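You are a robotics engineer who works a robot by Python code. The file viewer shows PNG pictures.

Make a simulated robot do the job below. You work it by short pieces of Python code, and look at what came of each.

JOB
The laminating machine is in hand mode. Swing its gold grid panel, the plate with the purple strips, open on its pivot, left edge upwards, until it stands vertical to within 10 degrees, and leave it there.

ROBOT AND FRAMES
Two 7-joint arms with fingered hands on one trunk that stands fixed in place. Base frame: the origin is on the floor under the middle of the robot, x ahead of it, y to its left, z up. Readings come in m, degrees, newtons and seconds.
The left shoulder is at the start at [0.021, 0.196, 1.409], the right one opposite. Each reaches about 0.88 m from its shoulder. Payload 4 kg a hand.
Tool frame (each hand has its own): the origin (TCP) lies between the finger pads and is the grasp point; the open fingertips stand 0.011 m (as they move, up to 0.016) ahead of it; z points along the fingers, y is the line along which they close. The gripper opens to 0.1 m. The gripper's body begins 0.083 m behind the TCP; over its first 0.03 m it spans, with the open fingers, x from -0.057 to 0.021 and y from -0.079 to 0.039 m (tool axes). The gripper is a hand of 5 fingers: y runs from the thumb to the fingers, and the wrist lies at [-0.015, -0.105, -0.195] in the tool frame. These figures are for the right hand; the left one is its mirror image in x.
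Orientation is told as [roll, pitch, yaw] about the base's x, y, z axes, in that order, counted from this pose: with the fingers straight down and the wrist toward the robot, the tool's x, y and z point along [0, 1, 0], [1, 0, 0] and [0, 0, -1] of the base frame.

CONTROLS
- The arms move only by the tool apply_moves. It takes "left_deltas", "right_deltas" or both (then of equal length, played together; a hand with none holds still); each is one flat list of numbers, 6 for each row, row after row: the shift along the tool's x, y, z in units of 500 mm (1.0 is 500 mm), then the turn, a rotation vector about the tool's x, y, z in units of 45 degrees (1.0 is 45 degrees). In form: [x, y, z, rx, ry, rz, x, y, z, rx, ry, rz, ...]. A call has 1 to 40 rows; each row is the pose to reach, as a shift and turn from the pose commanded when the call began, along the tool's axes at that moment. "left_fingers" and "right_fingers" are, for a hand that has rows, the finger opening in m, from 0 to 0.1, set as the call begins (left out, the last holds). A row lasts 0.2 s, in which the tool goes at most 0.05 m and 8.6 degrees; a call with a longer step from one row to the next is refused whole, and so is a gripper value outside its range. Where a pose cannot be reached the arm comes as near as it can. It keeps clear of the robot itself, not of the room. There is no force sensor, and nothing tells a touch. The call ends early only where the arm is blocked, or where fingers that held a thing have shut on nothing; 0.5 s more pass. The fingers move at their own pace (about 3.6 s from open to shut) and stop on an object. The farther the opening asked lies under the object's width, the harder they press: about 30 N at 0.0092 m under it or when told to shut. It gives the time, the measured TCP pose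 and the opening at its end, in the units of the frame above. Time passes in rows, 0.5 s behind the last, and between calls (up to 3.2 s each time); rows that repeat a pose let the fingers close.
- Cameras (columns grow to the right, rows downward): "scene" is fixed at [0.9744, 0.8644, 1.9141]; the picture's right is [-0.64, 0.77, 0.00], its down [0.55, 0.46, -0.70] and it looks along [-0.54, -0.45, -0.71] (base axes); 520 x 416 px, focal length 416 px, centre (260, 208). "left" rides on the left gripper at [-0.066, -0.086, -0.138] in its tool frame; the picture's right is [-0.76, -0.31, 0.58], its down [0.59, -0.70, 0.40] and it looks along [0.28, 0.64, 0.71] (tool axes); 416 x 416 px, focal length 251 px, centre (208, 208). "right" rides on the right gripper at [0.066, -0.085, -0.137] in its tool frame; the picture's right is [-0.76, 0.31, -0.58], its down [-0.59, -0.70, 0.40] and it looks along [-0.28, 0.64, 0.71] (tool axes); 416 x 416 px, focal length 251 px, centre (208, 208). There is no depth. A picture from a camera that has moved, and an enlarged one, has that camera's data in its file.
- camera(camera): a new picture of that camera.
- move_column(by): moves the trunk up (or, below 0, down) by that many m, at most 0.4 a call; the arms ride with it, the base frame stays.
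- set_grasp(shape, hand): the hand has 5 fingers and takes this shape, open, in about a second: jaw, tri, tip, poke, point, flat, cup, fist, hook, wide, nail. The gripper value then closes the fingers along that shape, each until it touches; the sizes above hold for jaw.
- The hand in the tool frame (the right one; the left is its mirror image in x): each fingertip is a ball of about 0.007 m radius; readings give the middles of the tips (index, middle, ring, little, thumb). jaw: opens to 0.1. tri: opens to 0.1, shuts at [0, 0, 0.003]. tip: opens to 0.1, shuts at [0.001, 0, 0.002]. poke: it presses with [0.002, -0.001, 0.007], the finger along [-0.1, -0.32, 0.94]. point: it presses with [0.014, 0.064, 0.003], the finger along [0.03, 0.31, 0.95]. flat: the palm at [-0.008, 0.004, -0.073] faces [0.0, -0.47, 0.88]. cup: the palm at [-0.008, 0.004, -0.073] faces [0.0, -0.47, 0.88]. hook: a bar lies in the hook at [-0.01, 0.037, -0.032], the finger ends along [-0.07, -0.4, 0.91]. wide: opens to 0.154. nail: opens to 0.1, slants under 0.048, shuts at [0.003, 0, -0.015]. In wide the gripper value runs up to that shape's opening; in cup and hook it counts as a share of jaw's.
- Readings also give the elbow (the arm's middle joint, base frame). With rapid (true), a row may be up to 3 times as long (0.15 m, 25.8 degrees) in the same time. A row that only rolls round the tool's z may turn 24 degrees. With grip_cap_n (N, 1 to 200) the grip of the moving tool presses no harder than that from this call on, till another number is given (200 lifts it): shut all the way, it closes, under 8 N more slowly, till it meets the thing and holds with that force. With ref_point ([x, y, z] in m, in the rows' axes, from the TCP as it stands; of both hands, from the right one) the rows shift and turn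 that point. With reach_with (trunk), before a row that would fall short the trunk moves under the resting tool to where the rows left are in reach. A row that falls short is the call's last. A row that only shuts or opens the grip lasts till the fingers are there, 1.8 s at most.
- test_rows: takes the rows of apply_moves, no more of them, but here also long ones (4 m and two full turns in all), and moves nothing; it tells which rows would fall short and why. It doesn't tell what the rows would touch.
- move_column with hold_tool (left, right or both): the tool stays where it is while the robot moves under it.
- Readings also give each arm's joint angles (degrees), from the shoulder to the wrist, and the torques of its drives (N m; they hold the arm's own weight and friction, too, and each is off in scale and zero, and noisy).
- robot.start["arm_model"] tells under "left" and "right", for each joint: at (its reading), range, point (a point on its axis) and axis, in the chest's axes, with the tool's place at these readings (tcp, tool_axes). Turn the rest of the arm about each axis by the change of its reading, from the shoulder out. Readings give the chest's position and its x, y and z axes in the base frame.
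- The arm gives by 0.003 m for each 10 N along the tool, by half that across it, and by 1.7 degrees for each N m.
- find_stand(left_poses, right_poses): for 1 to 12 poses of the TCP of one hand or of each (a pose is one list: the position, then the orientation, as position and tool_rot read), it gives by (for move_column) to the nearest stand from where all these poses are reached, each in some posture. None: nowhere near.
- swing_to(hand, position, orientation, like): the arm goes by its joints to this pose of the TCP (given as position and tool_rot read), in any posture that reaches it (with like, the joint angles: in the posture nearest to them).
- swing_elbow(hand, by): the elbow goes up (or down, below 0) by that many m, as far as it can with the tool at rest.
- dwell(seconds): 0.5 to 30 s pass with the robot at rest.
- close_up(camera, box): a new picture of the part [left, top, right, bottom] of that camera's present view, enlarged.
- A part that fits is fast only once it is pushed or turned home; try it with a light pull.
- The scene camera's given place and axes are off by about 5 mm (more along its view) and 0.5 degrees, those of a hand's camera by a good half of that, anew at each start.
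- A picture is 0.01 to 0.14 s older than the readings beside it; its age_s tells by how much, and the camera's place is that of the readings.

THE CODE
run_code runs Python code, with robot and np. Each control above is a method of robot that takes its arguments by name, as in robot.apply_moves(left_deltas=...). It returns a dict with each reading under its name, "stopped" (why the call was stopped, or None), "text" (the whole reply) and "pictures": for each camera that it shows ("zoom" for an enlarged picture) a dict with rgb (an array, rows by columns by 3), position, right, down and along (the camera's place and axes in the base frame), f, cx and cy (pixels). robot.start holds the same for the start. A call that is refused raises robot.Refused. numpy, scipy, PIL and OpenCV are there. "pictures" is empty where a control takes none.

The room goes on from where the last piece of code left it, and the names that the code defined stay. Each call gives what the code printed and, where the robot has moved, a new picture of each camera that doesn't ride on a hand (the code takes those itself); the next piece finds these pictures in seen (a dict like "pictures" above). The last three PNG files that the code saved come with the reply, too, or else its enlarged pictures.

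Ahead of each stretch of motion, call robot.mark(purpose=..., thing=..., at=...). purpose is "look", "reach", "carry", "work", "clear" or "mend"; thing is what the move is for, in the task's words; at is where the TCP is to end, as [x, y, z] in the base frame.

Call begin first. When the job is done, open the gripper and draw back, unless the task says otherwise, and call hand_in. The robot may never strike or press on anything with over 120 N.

Request:
begin()

```text
The code runs in /workdir/runs/start0.
clock: 0.0
left_position: [0.3994, 0.4143, 1.5042]
left_tool_rot: [0.0, -0.1, -0.1]
left_opening: 0.0998
left_shape: jaw
left_fingertips: [[-0.0063, 0.0557, 0.0004], [0.0112, 0.0572, 0.0038], [0.0287, 0.058, 0.0], [0.0427, 0.0532, -0.0203], [-0.0004, -0.0584, 0.0023]]
left_joint angles: [6.7, 108.9, 29.1, 102.5, 105.2, -83.9, 21.2]
left_joint torques: [9.48, 16.89, 10.34, -2.29, -0.3, 0.95, 0.1]
left_elbow: [0.0337, 0.5157, 1.5394]
right_position: [0.446, 0.0673, 1.4919]
right_tool_rot: [0.0, 0.0, -0.1]
right_opening: 0.1
right_shape: jaw
right_fingertips: [[0.0066, 0.0549, 0.0003], [-0.011, 0.0568, 0.0041], [-0.0279, 0.057, 0.0005], [-0.0432, 0.053, -0.0212], [-0.0001, -0.0585, 0.0032]]
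right_joint angles: [129.4, 14.8, -87.8, 95.1, -87.6, 92.6, -99.6]
right_joint torques: [14.79, 1.84, 4.94, -5.84, -0.74, -0.14, 0.04]
right_elbow: [0.2815, -0.2521, 1.6226]
trunk travel left (down, up): [-0.606, 0.141]
chest position: [0.0008, 0.0004, 1.4088]
chest axes: [[1.0, -0.0001, -0.0047], [0.0001, 1.0, -0.0002], [0.0047, 0.0002, 1.0]]
at 0 s; pictures: scene
```

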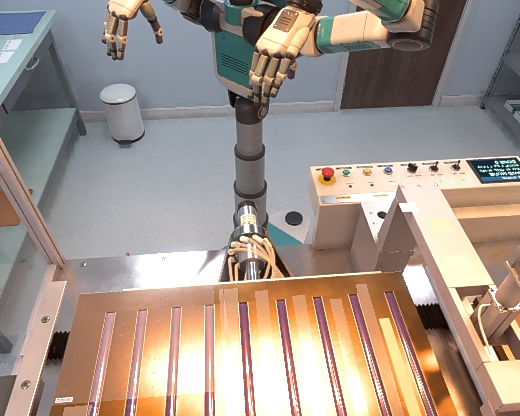

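```python
from PIL import Image
print(robot.start.keys())
print(robot.start["arm_model"])
P={}
for c in ["scene","left","right"]:
    r=robot.camera(camera=c)
    p=r["pictures"][c]; P[c]=p
    print(c,{k:v for k,v in p.items() if k!="rgb"})
    im=Image.fromarray(p["rgb"]); im=im.resize((im.width*2,im.height*2),Image.LANCZOS); im.save(f"{c}0.png")
```

```text
dict_keys(['stopped', 'text', 'clock', 'left_position', 'left_tool_rot', 'left_opening', 'left_shape', 'left_fingertips', 'left_joint angles', 'left_joint torques', 'left_elbow', 'right_position', 'right_tool_rot', 'right_opening', 'right_shape', 'right_fingertips', 'right_joint angles', 'right_joint torques', 'right_elbow', 'trunk travel left (down, up)', 'chest position', 'chest axes', 'pictures', 'arm_model'])
{'left': {'at': [6.7, 108.87, 29.14, 102.53, 105.24, -83.88, 21.22], 'range': [[-66.0, 170.0], [-23.0, 147.0], [-147.0, 147.0], [2.0, 144.0], [-164.0, 164.0], [-115.0, 115.0], [-172.0, 172.0]], 'point': [[0.0195, 0.125, 0.0003], [0.0195, 0.196, 0.0003], [0.0156, 0.2934, 0.0334], [0.0313, 0.5159, 0.1276], [0.1169, 0.5066, 0.1892], [0.2897, 0.4292, 0.2919], [0.323, 0.4293, 0.2481]], 'axis': [[0.0, -1.0, -0.0002], [0.9931, 0.0, 0.1171], [0.0379, -0.9462, -0.3213], [0.5804, 0.2825, -0.7638], [-0.8023, 0.359, -0.4768], [-0.2871, -0.9325, -0.219], [-0.6058, -0.0003, 0.7956]], 'slides': [False, False, False, False, False, False, False], 'tcp': [0.3959, 0.4143, 0.0975], 'tool_axes': [[-0.0009, 1.0, -0.0003], [1.0, 0.0009, 0.005], [0.005, -0.0003, -1.0]]}, 'right': {'at': [129.45, 14.81, -87.8, 95.12, -87.63, 92.58, -99.58], 'range': [[-66.0, 170.0], [-23.0, 147.0], [-147.0, 147.0], [2.0, 144.0], [-164.0, 164.0], [-115.0, 115.0], [-172.0, 172.0]], 'point': [[0.0195, -0.1254, 0.0003], [0.0195, -0.1964, 0.0003], [0.0964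, -0.2227, 0.0635], [0.2809, -0.2548, 0.217], [0.3147, -0.16, 0.25], [0.3374, 0.0521, 0.2794], [0.3707, 0.0521, 0.2356]], 'axis': [[0.0, -1.0, -0.0002], [0.6356, 0.0001, -0.772], [0.7463, -0.2557, 0.6145], [-0.6428, -0.0373, 0.7652], [0.1055, 0.985, 0.1366], [-0.7847, 0.1668, -0.597], [0.6055, -0.0001, -0.7958]], 'slides': [False, False, False, False, False, False, False], 'tcp': [0.4435, 0.0671, 0.0849], 'tool_axes': [[0.0004, 1.0, 0.0002], [1.0, -0.0004, 0.0046], [0.0046, 0.0001, -1.0]]}}
scene {'position': array([0.9744, 0.8644, 1.9141]), 'right': array([-0.6426,  0.7662,  0.    ]), 'down': array([ 0.5477,  0.4593, -0.6994]), 'along': array([-0.5359, -0.4494, -0.7148]), 'f': 416.4, 'cx': 260.0, 'cy': 208.0, 'age_s': 0.025}
left {'position': array([0.3133, 0.3485, 1.6411]), 'right': array([-0.3073, -0.7566, -0.5772]), 'down': array([-0.7033,  0.5891, -0.3979]), 'along': array([ 0.641 ,  0.2836, -0.7132]), 'f': 250.6, 'cx': 208.0, 'cy': 208.0, 'age_s': 0.047}
right {'position': array([0.3618, 0.1333, 1.6282]), 'right': array([ 0.3072, -0.7557,  0.5784]), 'down': array([-0.702 , -0.5903, -0.3985]), 'along': array([ 0.6425, -0.2836, -0.7119]), 'f': 250.6, 'cx': 208.0, 'cy': 208.0, 'age_s': 0.018}
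at 0 s; pictures: scene0.png, left0.png, right0.png
```

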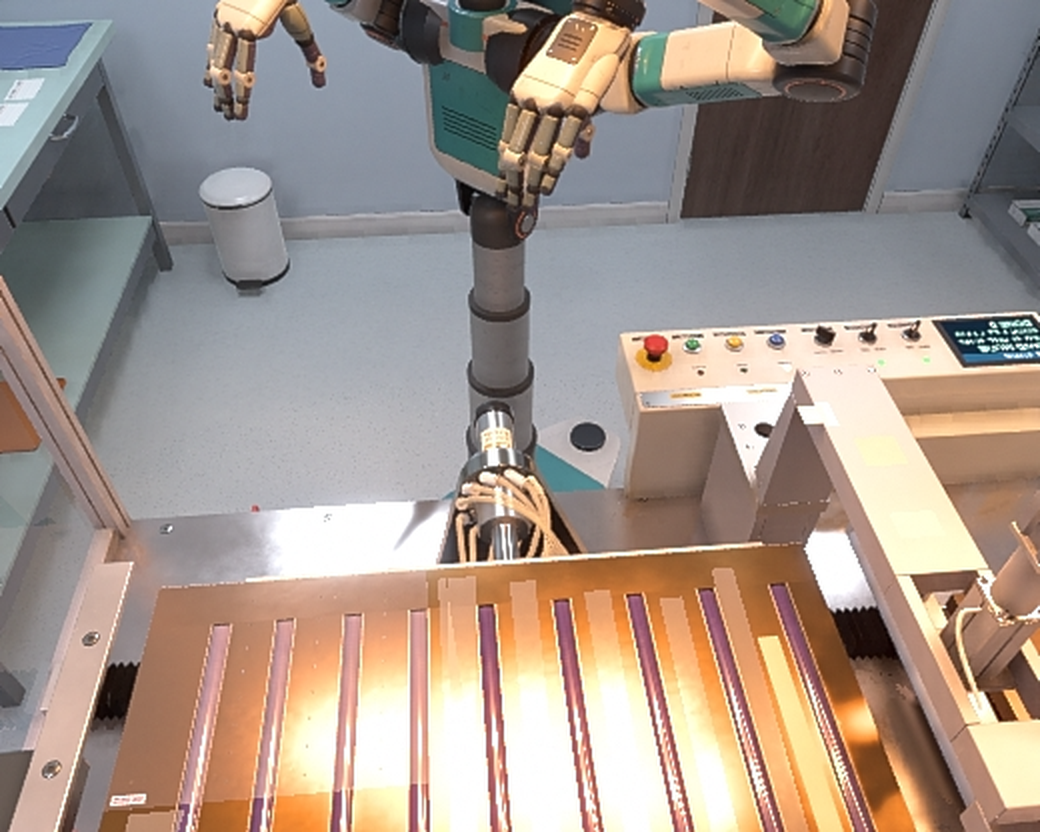

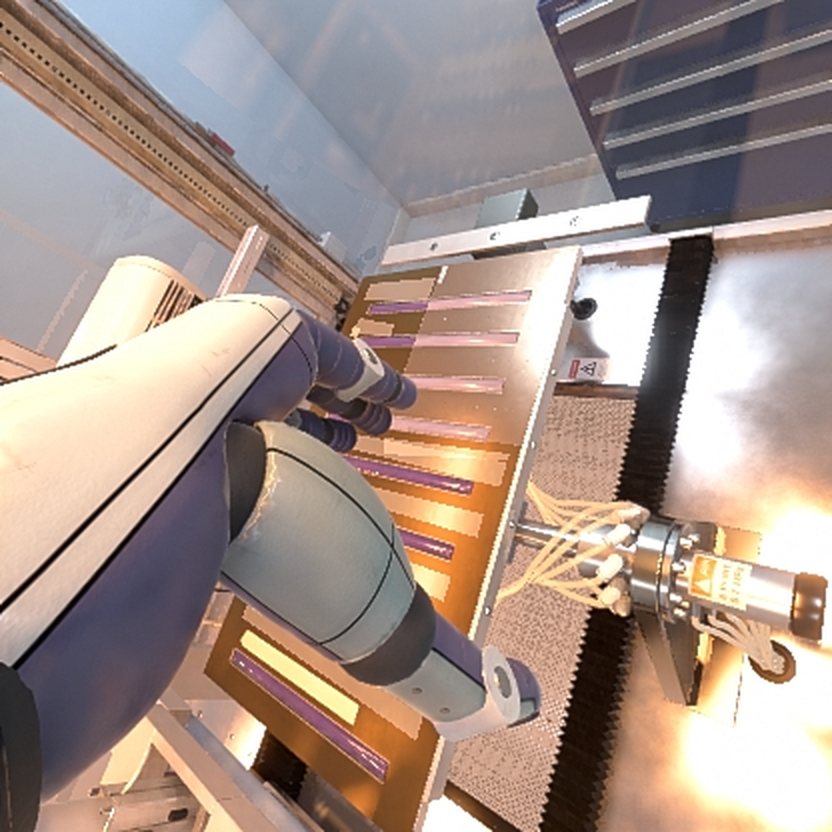

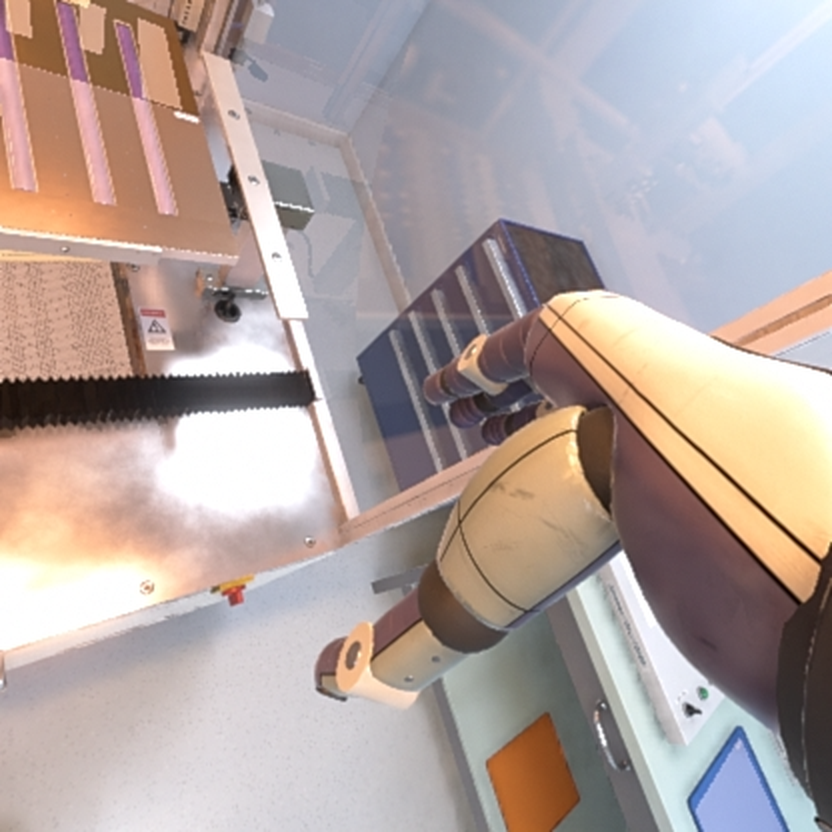

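```python
def cu(c,box,name=None):
    r=robot.close_up(camera=c,box=box); p=r["pictures"]["zoom"]
    print({k:v for k,v in p.items() if k!="rgb"},p["rgb"].shape)
    if name: Image.fromarray(p["rgb"]).save(name)
    return p
Z1=cu("scene",[300,180,520,416],"z1.png")
Z2=cu("scene",[170,180,340,330],"z2.png")
Z3=cu("left",[40,270,290,416],"z3.png")
```

```text
{'position': array([0.9744, 0.8644, 1.9141]), 'right': array([-0.6426,  0.7662,  0.    ]), 'down': array([ 0.5477,  0.4593, -0.6994]), 'along': array([-0.5359, -0.4494, -0.7148]), 'f': 734.1, 'cx': 61.7, 'cy': 49.4, 'age_s': 0.025} (416, 520, 3)
{'position': array([0.9744, 0.8644, 1.9141]), 'right': array([-0.6426,  0.7662,  0.    ]), 'down': array([ 0.5477,  0.4593, -0.6994]), 'along': array([-0.5359, -0.4494, -0.7148]), 'f': 1154.9, 'cx': 273.9, 'cy': 77.7, 'age_s': 0.025} (416, 520, 3)
{'position': array([0.3133, 0.3485, 1.6411]), 'right': array([-0.3073, -0.7566, -0.5772]), 'down': array([-0.7033,  0.5891, -0.3979]), 'along': array([ 0.641 ,  0.2836, -0.7132]), 'f': 417.1, 'cx': 279.6, 'cy': 69.9, 'age_s': 0.047} (416, 416, 3)
at 0 s; pictures: z1.png, z2.png, z3.png
```

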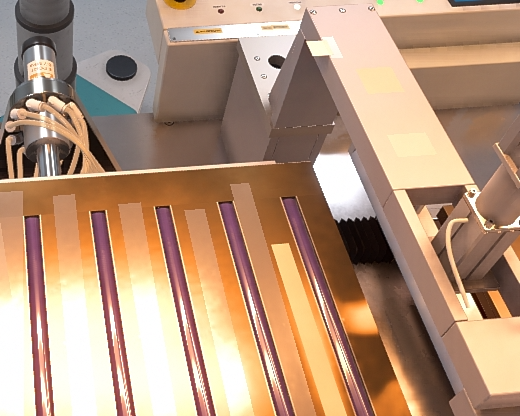

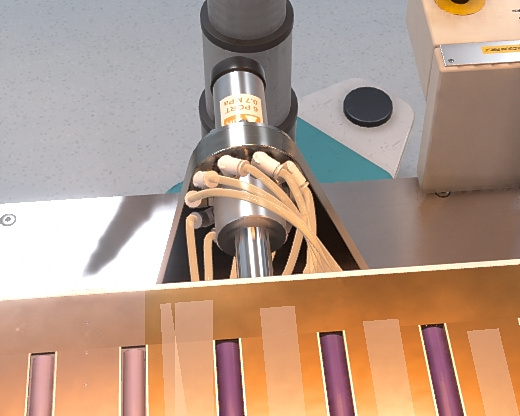

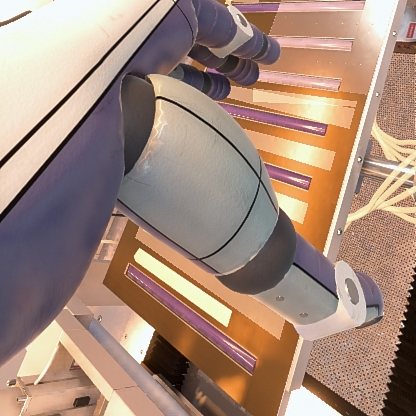

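```python
def ray(p,u,v):
    d=np.array(p["along"])+ (u-p["cx"])/p["f"]*np.array(p["right"])+(v-p["cy"])/p["f"]*np.array(p["down"])
    return np.array(p["position"]),d/np.linalg.norm(d)
def tri(obs):
    A=np.zeros((3,3));b=np.zeros(3);R=[]
    for p,u,v in obs:
        o,d=ray(p,u,v);M=np.eye(3)-np.outer(d,d);A+=M;b+=M@o;R.append((o,M))
    x=np.linalg.solve(A,b)
    return x,[round(float(np.linalg.norm(M@(x-o))),4) for o,M in R]
def proj(p,X):
    d=np.array(X)-p["position"]; z=d@p["along"]
    return np.array([p["cx"]+p["f"]*(d@p["right"])/z,p["cy"]+p["f"]*(d@p["down"])/z])
def onz(p,u,v,z):
    o,d=ray(p,u,v);return o+d*(z-o[2])/d[2]
S,L,R=P["scene"],P["left"],P["right"]
np.set_printoptions(precision=4,suppress=True)
def h(p,u,v): return (p,u/2,v/2)
F={"s1":[h(S,222,626),h(L,530,295),h(R,168,213)],
"s2":[h(S,284,620),h(L,517,339),h(R,105,203)],
"s3":[h(S,353,615),h(L,503,386),h(R,26,190)],
"s4":[h(S,418,610),h(L,488,434)],
"s5":[h(S,486,605),h(L,471,488)],
"s6":[h(S,561,599),h(L,452,553)],
"s9":[h(S,778,585),h(L,384,772)],
"cNR":[h(S,161,588),h(L,579,248),h(R,237,257)],
"cap":[h(S,494,410),h(L,810,600)],
}
for k,o in F.items(): print(k,*tri(o))
Z4=cu("left",[230,220,416,380],"z1.png")
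Z5=cu("right",[0,0,180,180],"z2.png")
Z6=cu("left",[160,90,340,230],"z3.png")
```

```text
s1 [0.8251 0.3285 1.1268] [0.0014, 0.0022, 0.0021]
s2 [0.7778 0.3746 1.1264] [0.0028, 0.0033, 0.0016]
s3 [0.7274 0.4244 1.1259] [0.0008, 0.0026, 0.0021]
s4 [0.6778 0.4728 1.125 ] [0.0007, 0.0007]
s5 [0.6264 0.5247 1.1256] [0.0002, 0.0002]
s6 [0.5682 0.5819 1.125 ] [0.0002, 0.0002]
s9 [0.3997 0.7542 1.1236] [0.0009, 0.0009]
cNR [0.839  0.2406 1.1266] [0.0037, 0.0035, 0.0026]
cap [0.3717 0.3098 1.0902] [0.0014, 0.0014]
{'position': array([0.3133, 0.3485, 1.6411]), 'right': array([-0.3073, -0.7566, -0.5772]), 'down': array([-0.7033,  0.5891, -0.3979]), 'along': array([ 0.641 ,  0.2836, -0.7132]), 'f': 560.6, 'cx': -49.2, 'cy': 2.2, 'age_s': 0.047} (416, 416, 3)
{'position': array([0.3618, 0.1333, 1.6282]), 'right': array([ 0.3072, -0.7557,  0.5784]), 'down': array([-0.702 , -0.5903, -0.3985]), 'along': array([ 0.6425, -0.2836, -0.7119]), 'f': 579.2, 'cx': 480.7, 'cy': 480.7, 'age_s': 0.018} (416, 416, 3)
{'position': array([0.3133, 0.3485, 1.6411]), 'right': array([-0.3073, -0.7566, -0.5772]), 'down': array([-0.7033,  0.5891, -0.3979]), 'along': array([ 0.641 ,  0.2836, -0.7132]), 'f': 579.2, 'cx': 110.9, 'cy': 318.9, 'age_s': 0.047} (416, 416, 3)
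at 0 s; pictures: z1.png, z2.png, z3.png
```

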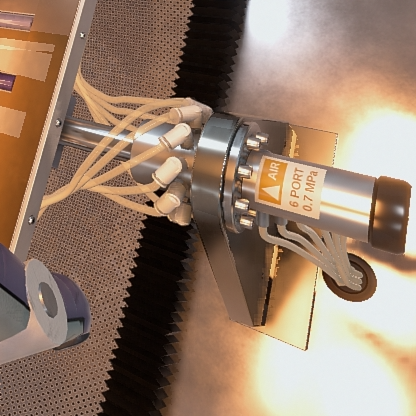

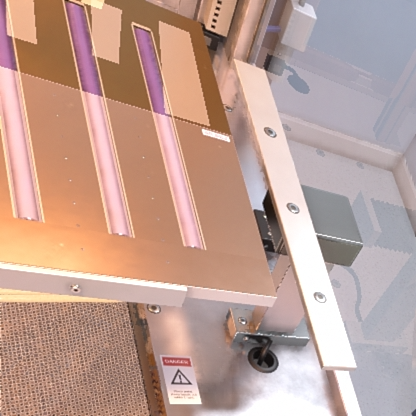

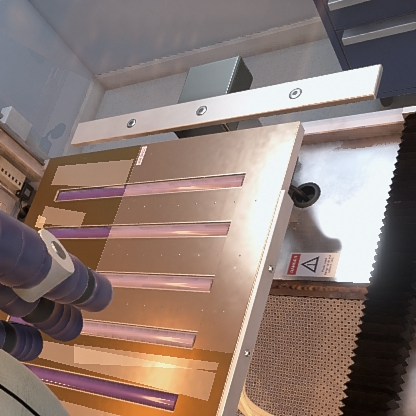

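```python
import cv2
U=np.array([1,1,0])/2**.5; V=np.array([-1,1,0])/2**.5; W=np.array([0,0,1.])
M=np.stack([U,V,W])  # base->machine
def m(X): return M@np.array(X)
def b(X): return M.T@np.array(X)
for k,o in F.items(): print(k,m(tri(o)[0]))
z=1.125
for n,p,u,v in [("NL",S,803,545),("NR",S,161,588),("Ledge",S,915,830),("Redge",S,103,830),("FL",L,205,670),("FR",L,361,276),("NR",L,579,248),("Ledge",L,370,828),("near",L,418,828),("near",L,510,500)]:
    print(n,m(onz(p,u/2,v/2,z)))
def rect(p,z,name,ur=(0.3,1.5),vr=(-0.7,0.7),s=700):
    us=np.arange(ur[1],ur[0],-1/s);vs=np.arange(vr[1],vr[0],-1/s)
    VV,UU=np.meshgrid(vs,us)
    X=UU[...,None]*U+VV[...,None]*V+z*W
    d=X-p["position"];zz=d@p["along"]
    mx=(p["cx"]+p["f"]*(d@p["right"])/zz-0.5).astype(np.float32);my=(p["cy"]+p["f"]*(d@p["down"])/zz-0.5).astype(np.float32)
    mx[zz<0]=-10
    im=cv2.remap(p["rgb"],mx,my,cv2.INTER_CUBIC)
    for a in np.arange(np.ceil(ur[0]*10)/10,ur[1],0.1):
        y=int((ur[1]-a)*s);cv2.line(im,(0,y),(15,y),(0,255,0),1);cv2.putText(im,f"{a:.1f}",(16,y),0,0.4,(0,255,0))
    for a in np.arange(np.ceil(vr[0]*10)/10,vr[1],0.1):
        x=int((vr[1]-a)*s);cv2.line(im,(x,0),(x,15),(0,255,0),1);cv2.putText(im,f"{a:.1f}",(x,26),0,0.4,(0,255,0))
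    Image.fromarray(im).save(name)
rect(S,z,"z1.png");rect(L,z,"z2.png");rect(R,z,"z3.png")
```

```text
s1 [ 0.8157 -0.3511  1.1268]
s2 [ 0.8149 -0.2851  1.1264]
s3 [ 0.8144 -0.2142  1.1259]
s4 [ 0.8136 -0.1449  1.125 ]
s5 [ 0.814  -0.0719  1.1256]
s6 [0.8133 0.0097 1.125 ]
s9 [0.8159 0.2507 1.1236]
cNR [ 0.7634 -0.4231  1.1266]
cap [ 0.4819 -0.0437  1.0902]
NL [0.7665 0.2961 1.125 ]
NR [ 0.7609 -0.4278  1.125 ]
Ledge [1.0765 0.2955 1.125 ]
Redge [ 1.0132 -0.4259  1.125 ]
FL [1.182  0.2893 1.125 ]
FR [ 1.195  -0.4284  1.125 ]
NR [ 0.7613 -0.4205  1.125 ]
Ledge [0.8111 0.3007 1.125 ]
near [0.7573 0.271  1.125 ]
near [ 0.758  -0.0676  1.125 ]
at 0 s; pictures: z1.png, z2.png, z3.png
```

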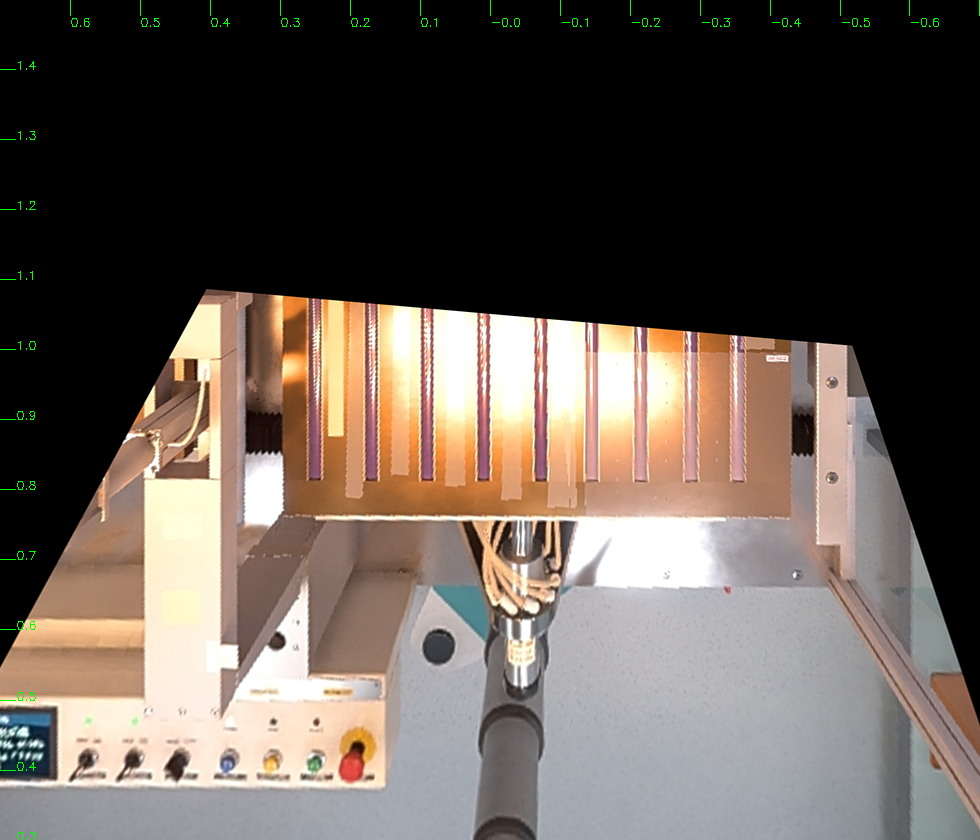

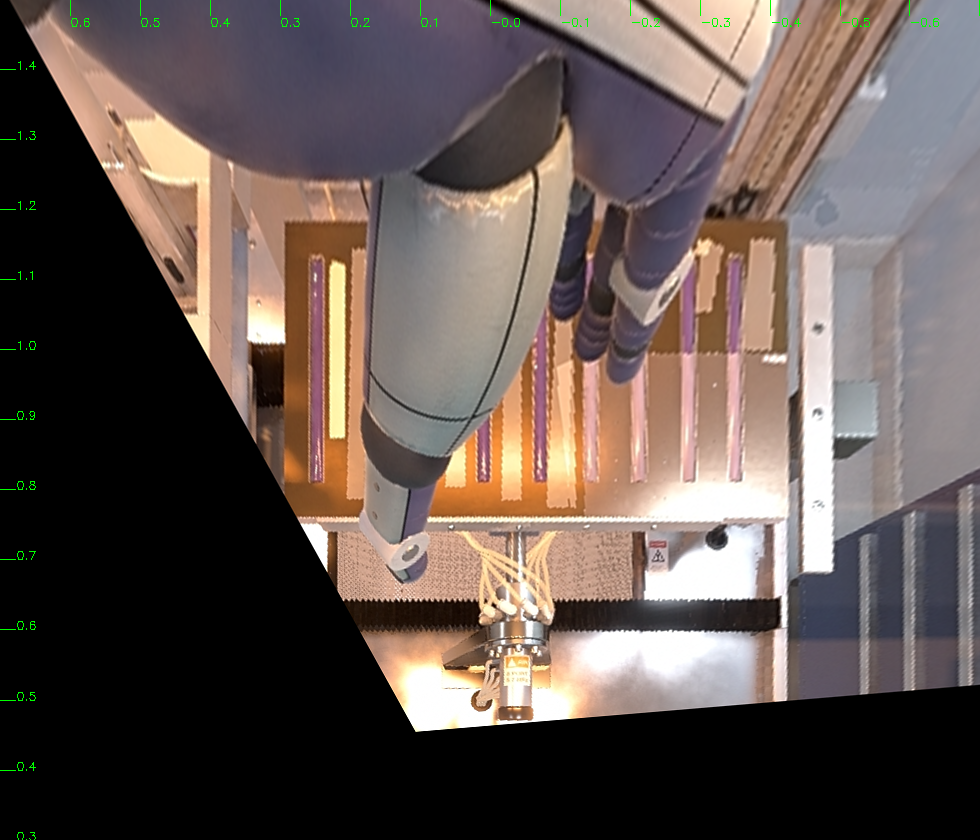

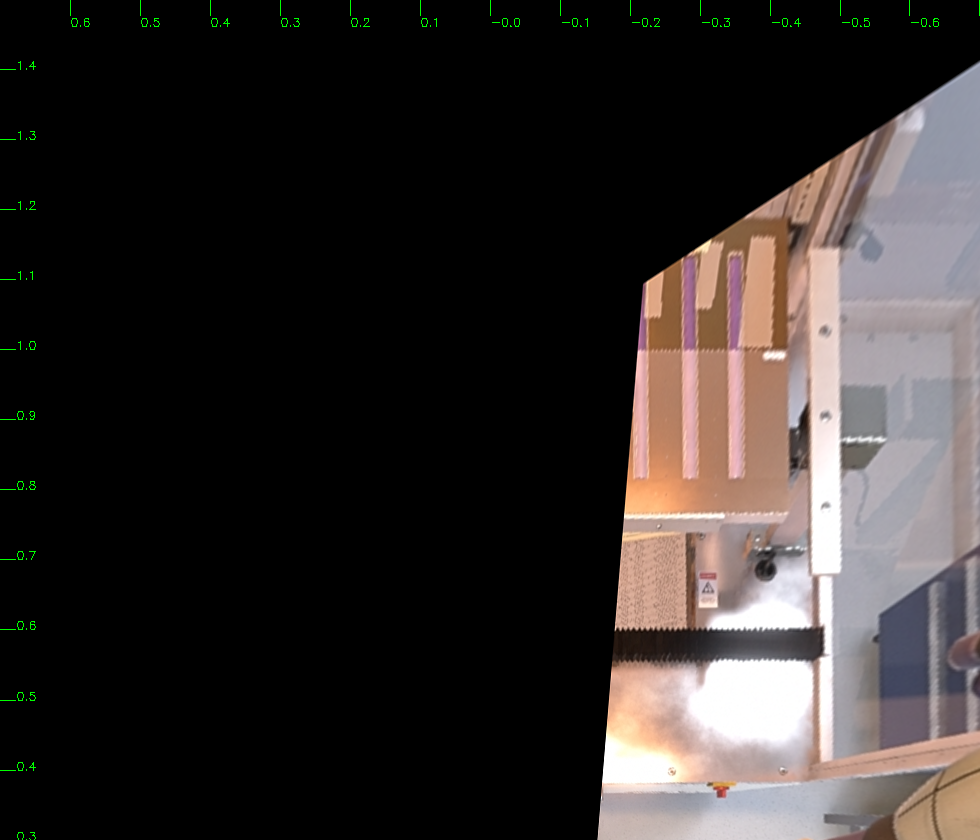

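```python
def up(p,name,k=2):
    im=Image.fromarray(p["rgb"]); im.resize((im.width*k,im.height*k),Image.LANCZOS).save(name)
A1=cu("scene",[200,195,310,290]);up(A1,"z1.png")
A2=cu("left",[240,215,416,391]);up(A2,"z2.png")
A3=cu("scene",[300,140,520,316]);up(A3,"z3.png")
```

```text
{'position': array([0.9744, 0.8644, 1.9141]), 'right': array([-0.6426,  0.7662,  0.    ]), 'down': array([ 0.5477,  0.4593, -0.6994]), 'along': array([-0.5359, -0.4494, -0.7148]), 'f': 1823.6, 'cx': 281.9, 'cy': 56.9, 'age_s': 0.025} (416, 520, 3)
{'position': array([0.3133, 0.3485, 1.6411]), 'right': array([-0.3073, -0.7566, -0.5772]), 'down': array([-0.7033,  0.5891, -0.3979]), 'along': array([ 0.641 ,  0.2836, -0.7132]), 'f': 592.4, 'cx': -75.6, 'cy': -16.5, 'age_s': 0.047} (416, 416, 3)
{'position': array([0.9744, 0.8644, 1.9141]), 'right': array([-0.6426,  0.7662,  0.    ]), 'down': array([ 0.5477,  0.4593, -0.6994]), 'along': array([-0.5359, -0.4494, -0.7148]), 'f': 984.3, 'cx': -94.5, 'cy': 160.7, 'age_s': 0.025} (416, 520, 3)
at 0 s; pictures: z1.png, z2.png, z3.png
```

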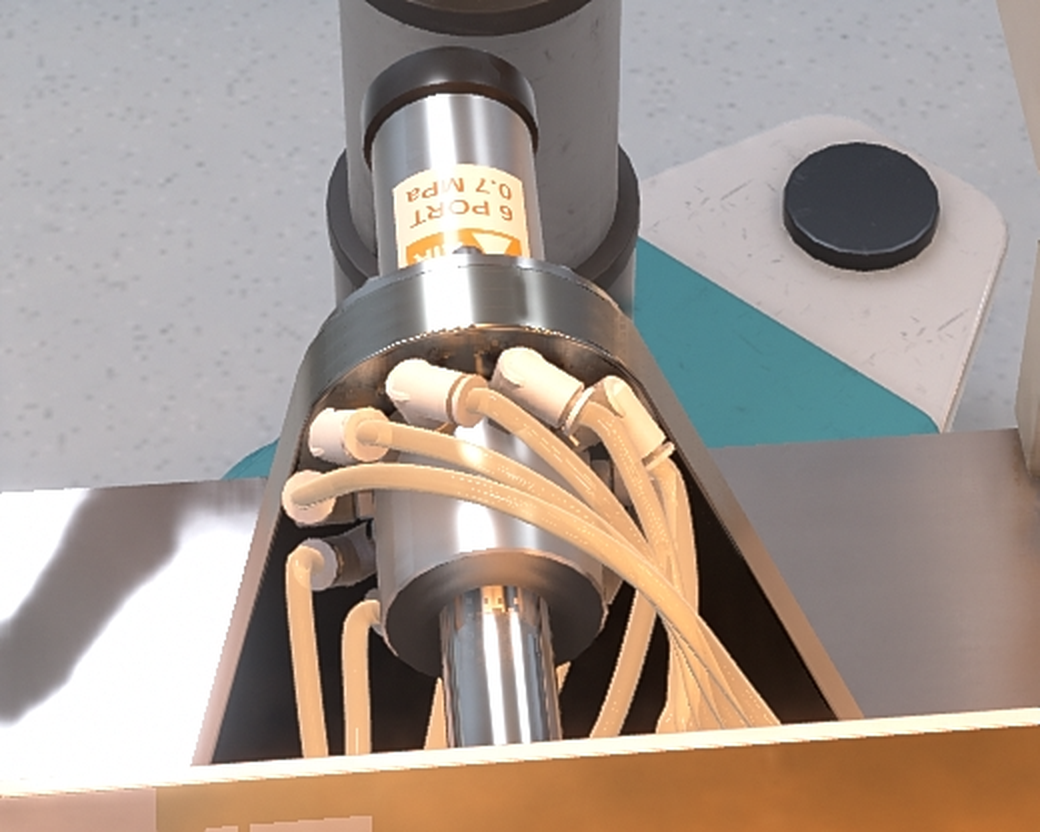

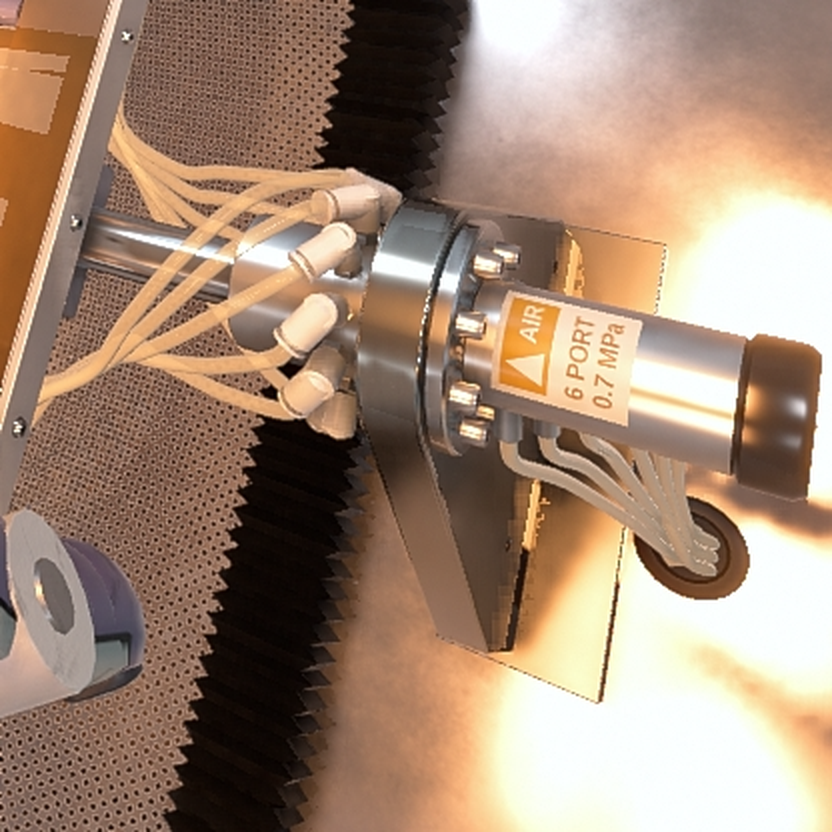

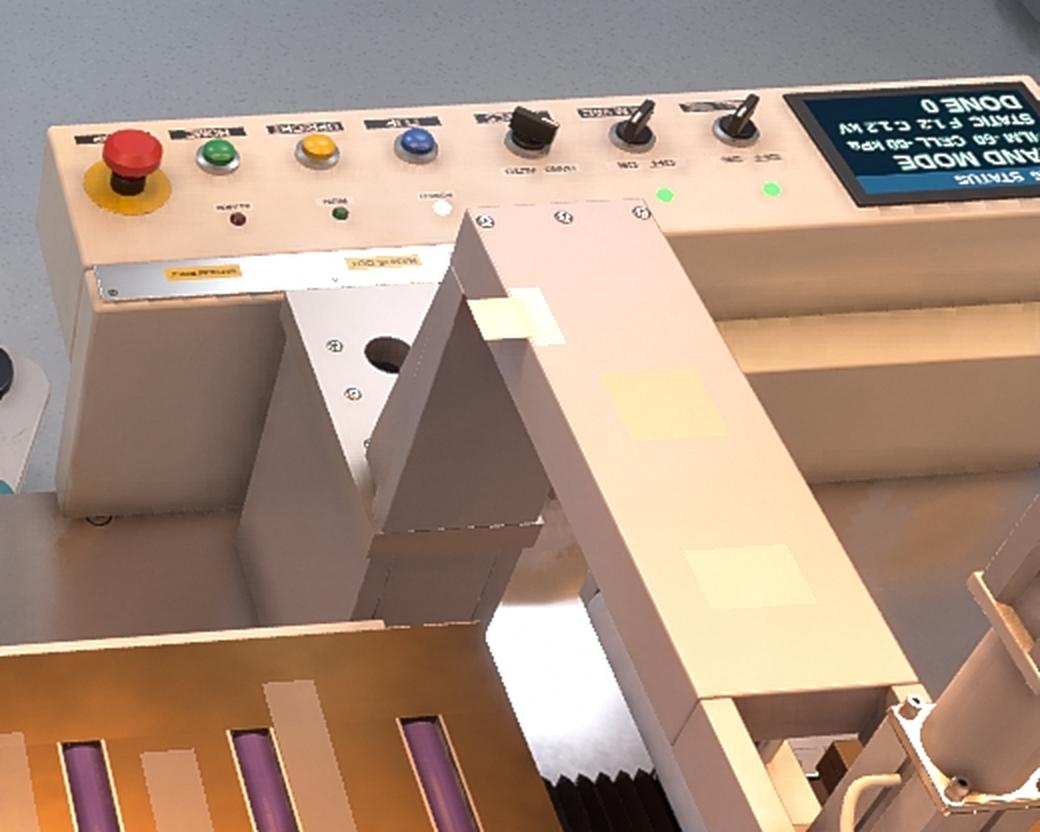

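```python
def T(*o):
    x,e=tri(list(o)); return m(x),e
print("hub",T(h(A1,495,615),h(A2,248,281)))
print("cap",T(h(A1,452,151),h(A2,742,411)))
print("label corner a",T(h(A1,392,187),h(A2,641,320)))
print("label corner b",T(h(A1,522,178),h(A2,627,426)))
def onu(p,u_,v_,uu):
    o,d=ray(p,u_,v_);o=m(o);d=m(d);return o+d*(uu-o[0])/d[0]
def onv(p,u_,v_,vv):
    o,d=ray(p,u_,v_);o=m(o);d=m(d);return o+d*(vv-o[1])/d[1]
for q in [(126,37),(76,222),(19,427),(82,238),(100,180),(110,170),(75,317)]:
    print(q,onu(A2,q[0]/2,q[1]/2,0.757))
B1=cu("right",[0,95,75,170]);up(B1,"z1.png")
B2=cu("right",[60,95,135,170]);up(B2,"z2.png")
B3=cu("left",[185,341,260,416]);up(B3,"z3.png")
```

```text
hub (array([ 0.6794, -0.0418,  1.0755]), [0.0011, 0.0011])
cap (array([ 0.4926, -0.0418,  1.0714]), [0.001, 0.001])
label corner a (array([ 0.5251, -0.0627,  1.0911]), [0.0005, 0.0005])
label corner b (array([ 0.5246, -0.0226,  1.091 ]), [0.0001, 0.0001])
(126, 37) [ 0.757  -0.142   1.1084]
(76, 222) [ 0.757  -0.0438  1.1069]
(19, 427) [0.757  0.0566 1.1069]
(82, 238) [ 0.757  -0.0381  1.0966]
(100, 180) [ 0.757  -0.069   1.0946]
(110, 170) [ 0.757  -0.0764  1.0872]
(75, 317) [ 0.757  -0.0009  1.0819]
{'position': array([0.3618, 0.1333, 1.6282]), 'right': array([ 0.3072, -0.7557,  0.5784]), 'down': array([-0.702 , -0.5903, -0.3985]), 'along': array([ 0.6425, -0.2836, -0.7119]), 'f': 1390.2, 'cx': 1153.7, 'cy': 626.8, 'age_s': 0.018} (416, 416, 3)
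{'position': array([0.3618, 0.1333, 1.6282]), 'right': array([ 0.3072, -0.7557,  0.5784]), 'down': array([-0.702 , -0.5903, -0.3985]), 'along': array([ 0.6425, -0.2836, -0.7119]), 'f': 1390.2, 'cx': 820.9, 'cy': 626.8, 'age_s': 0.018} (416, 416, 3)
{'position': array([0.3133, 0.3485, 1.6411]), 'right': array([-0.3073, -0.7566, -0.5772]), 'down': array([-0.7033,  0.5891, -0.3979]), 'along': array([ 0.641 ,  0.2836, -0.7132]), 'f': 1390.2, 'cx': 127.6, 'cy': -737.7, 'age_s': 0.047} (416, 416, 3)
at 0 s; pictures: z1.png, z2.png, z3.png
```

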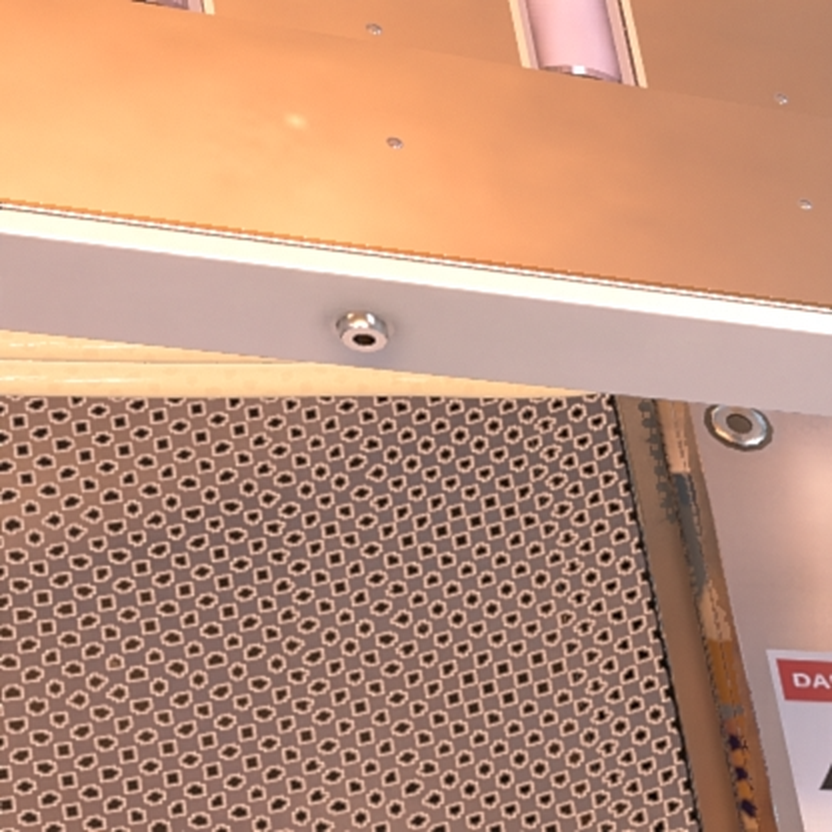

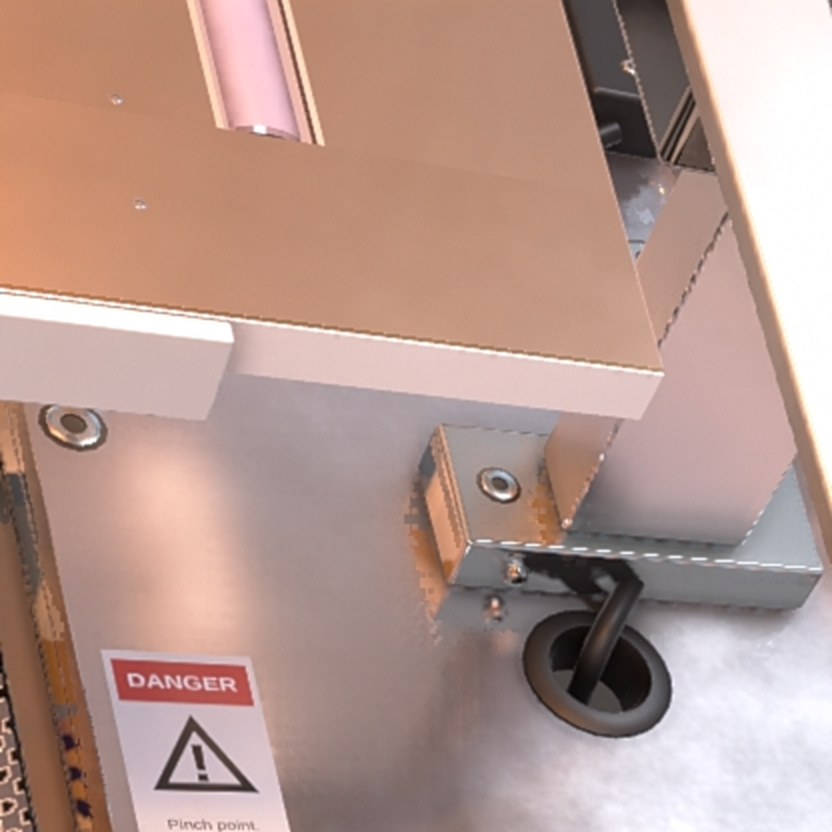

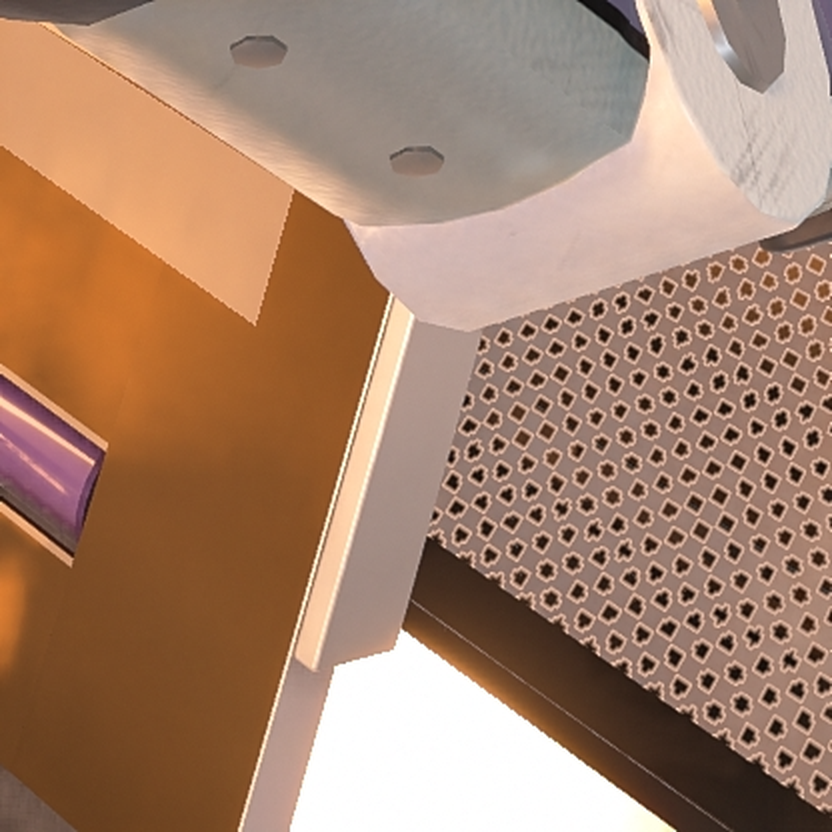

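```python
def oz(p,u_,v_,z): return m(onz(p,u_/2,v_/2,z))
def ou(p,u_,v_,uu): return onu(p,u_/2,v_/2,uu)
def ov(p,u_,v_,vv): return onv(p,u_/2,v_/2,vv)
c=oz(B2,662,372,1.125);print("corner",c,"bottom",ou(B2,641,418,c[0]))
print("rail top back",ou(B2,230,324,c[0]))
c2=oz(B2,234,341,1.124);print("rail top front",c2,"bottom",ou(B2,208,418,c2[0]))
c=oz(B3,293,655,1.125);print("L edge",c,"plate bottom",ou(B3,333,668,c[0]))
c2=oz(B3,316,670,1.124);print("L rail top front",c2,"bottom",ou(B3,396,650,c2[0]))
# table
print("table screw1",T(h(S,167,528),h(R,309,541)))
print("table screw2",T(h(S,327,517),h(R,147,587)))
print("danger",T(h(L,590,369),h(R,156,327)))
print("grommet",T(h(L,585,308),h(R,228,309)))
print("bar screw",T(h(L,575,221),h(R,276,255),h(S,91,638)))
print("bar screw2",T(h(L,495,235),h(R,253,180),h(S,51,769)))
```

```text
corner [ 0.7678 -0.4262  1.125 ] bottom [ 0.7678 -0.4268  1.1079]
rail top back [ 0.7678 -0.3353  1.1223]
rail top front [ 0.7622 -0.3348  1.124 ] bottom [ 0.7622 -0.3349  1.0979]
L edge [0.7606 0.2478 1.125 ] plate bottom [0.7606 0.2521 1.1097]
L rail top front [0.7559 0.2479 1.124 ] bottom [0.7559 0.2482 1.0972]
table screw1 (array([ 0.4318, -0.5787,  0.8119]), [0.0023, 0.0023])
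table screw2 (array([ 0.4294, -0.3214,  0.8098]), [0.0012, 0.0012])
danger (array([ 0.8478, -0.4002,  0.816 ]), [0.0033, 0.0033])
grommet (array([ 0.8829, -0.5272,  0.8308]), [0.0036, 0.0036])
bar screw (array([ 0.8003, -0.499 ,  1.0964]), [0.0038, 0.0038, 0.0035])
bar screw2 (array([ 0.9399, -0.5015,  1.0927]), [0.0026, 0.0039, 0.0034])
at 0 s; pictures: none, as the robot has not moved
```

```python
c=oz(A3,65,517,0.811);print("console base back right",c)
print(" top",ou(A3,97,305,c[0]),ov(A3,97,305,c[1]))
print(" top2",ov(A3,84,268,c[1]),ov(A3,50,127,c[1]))
c=oz(A3,238,545,0.811);print("block base",c, oz(A3,262,622,0.811))
print(" top",ov(A3,286,293,c[1]),ov(A3,372,530,c[1]))
t=ov(A3,286,293,c[1])
print("post foot",oz(A3,380,532,t[2]),oz(A3,542,521,t[2]),oz(A3,368,455,t[2]))
pf=oz(A3,380,532,t[2])
print("post top",ov(A3,468,208,pf[1]),ov(A3,698,699,pf[1]))
C1=cu("left",[0,330,200,416]);up(C1,"z1.png")
C2=cu("scene",[400,240,520,416]);up(C2,"z2.png")
C3=cu("left",[0,0,220,220]);up(C3,"z3.png")
```

```text
console base back right [0.4357 0.1803 0.811 ]
 top [0.4357 0.1809 1.0257] [0.4376 0.1803 1.0277]
 top2 [0.3965 0.1803 1.0207] [0.2634 0.1803 1.029 ]
block base [0.4712 0.2974 0.811 ] [0.5377 0.2979 0.811 ]
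 top [0.4493 0.2974 1.0398] [0.6391 0.2974 1.0395]
post foot [0.6412 0.3013 1.0398] [0.6415 0.3948 1.0398] [0.5849 0.3108 1.0398]
post top [0.624  0.3013 1.2704] [0.9038 0.3013 1.2679]
{'position': array([0.3133, 0.3485, 1.6411]), 'right': array([-0.3073, -0.7566, -0.5772]), 'down': array([-0.7033,  0.5891, -0.3979]), 'along': array([ 0.641 ,  0.2836, -0.7132]), 'f': 521.3, 'cx': 432.6, 'cy': -16.6, 'age_s': 0.047} (416, 416, 3)
{'position': array([0.9744, 0.8644, 1.9141]), 'right': array([-0.6426,  0.7662,  0.    ]), 'down': array([ 0.5477,  0.4593, -0.6994]), 'along': array([-0.5359, -0.4494, -0.7148]), 'f': 984.3, 'cx': -94.5, 'cy': -75.6, 'age_s': 0.025} (416, 520, 3)
{'position': array([0.3133, 0.3485, 1.6411]), 'right': array([-0.3073, -0.7566, -0.5772]), 'down': array([-0.7033,  0.5891, -0.3979]), 'along': array([ 0.641 ,  0.2836, -0.7132]), 'f': 473.9, 'cx': 393.3, 'cy': 393.3, 'age_s': 0.047} (416, 416, 3)
at 0 s; pictures: z1.png, z2.png, z3.png
```

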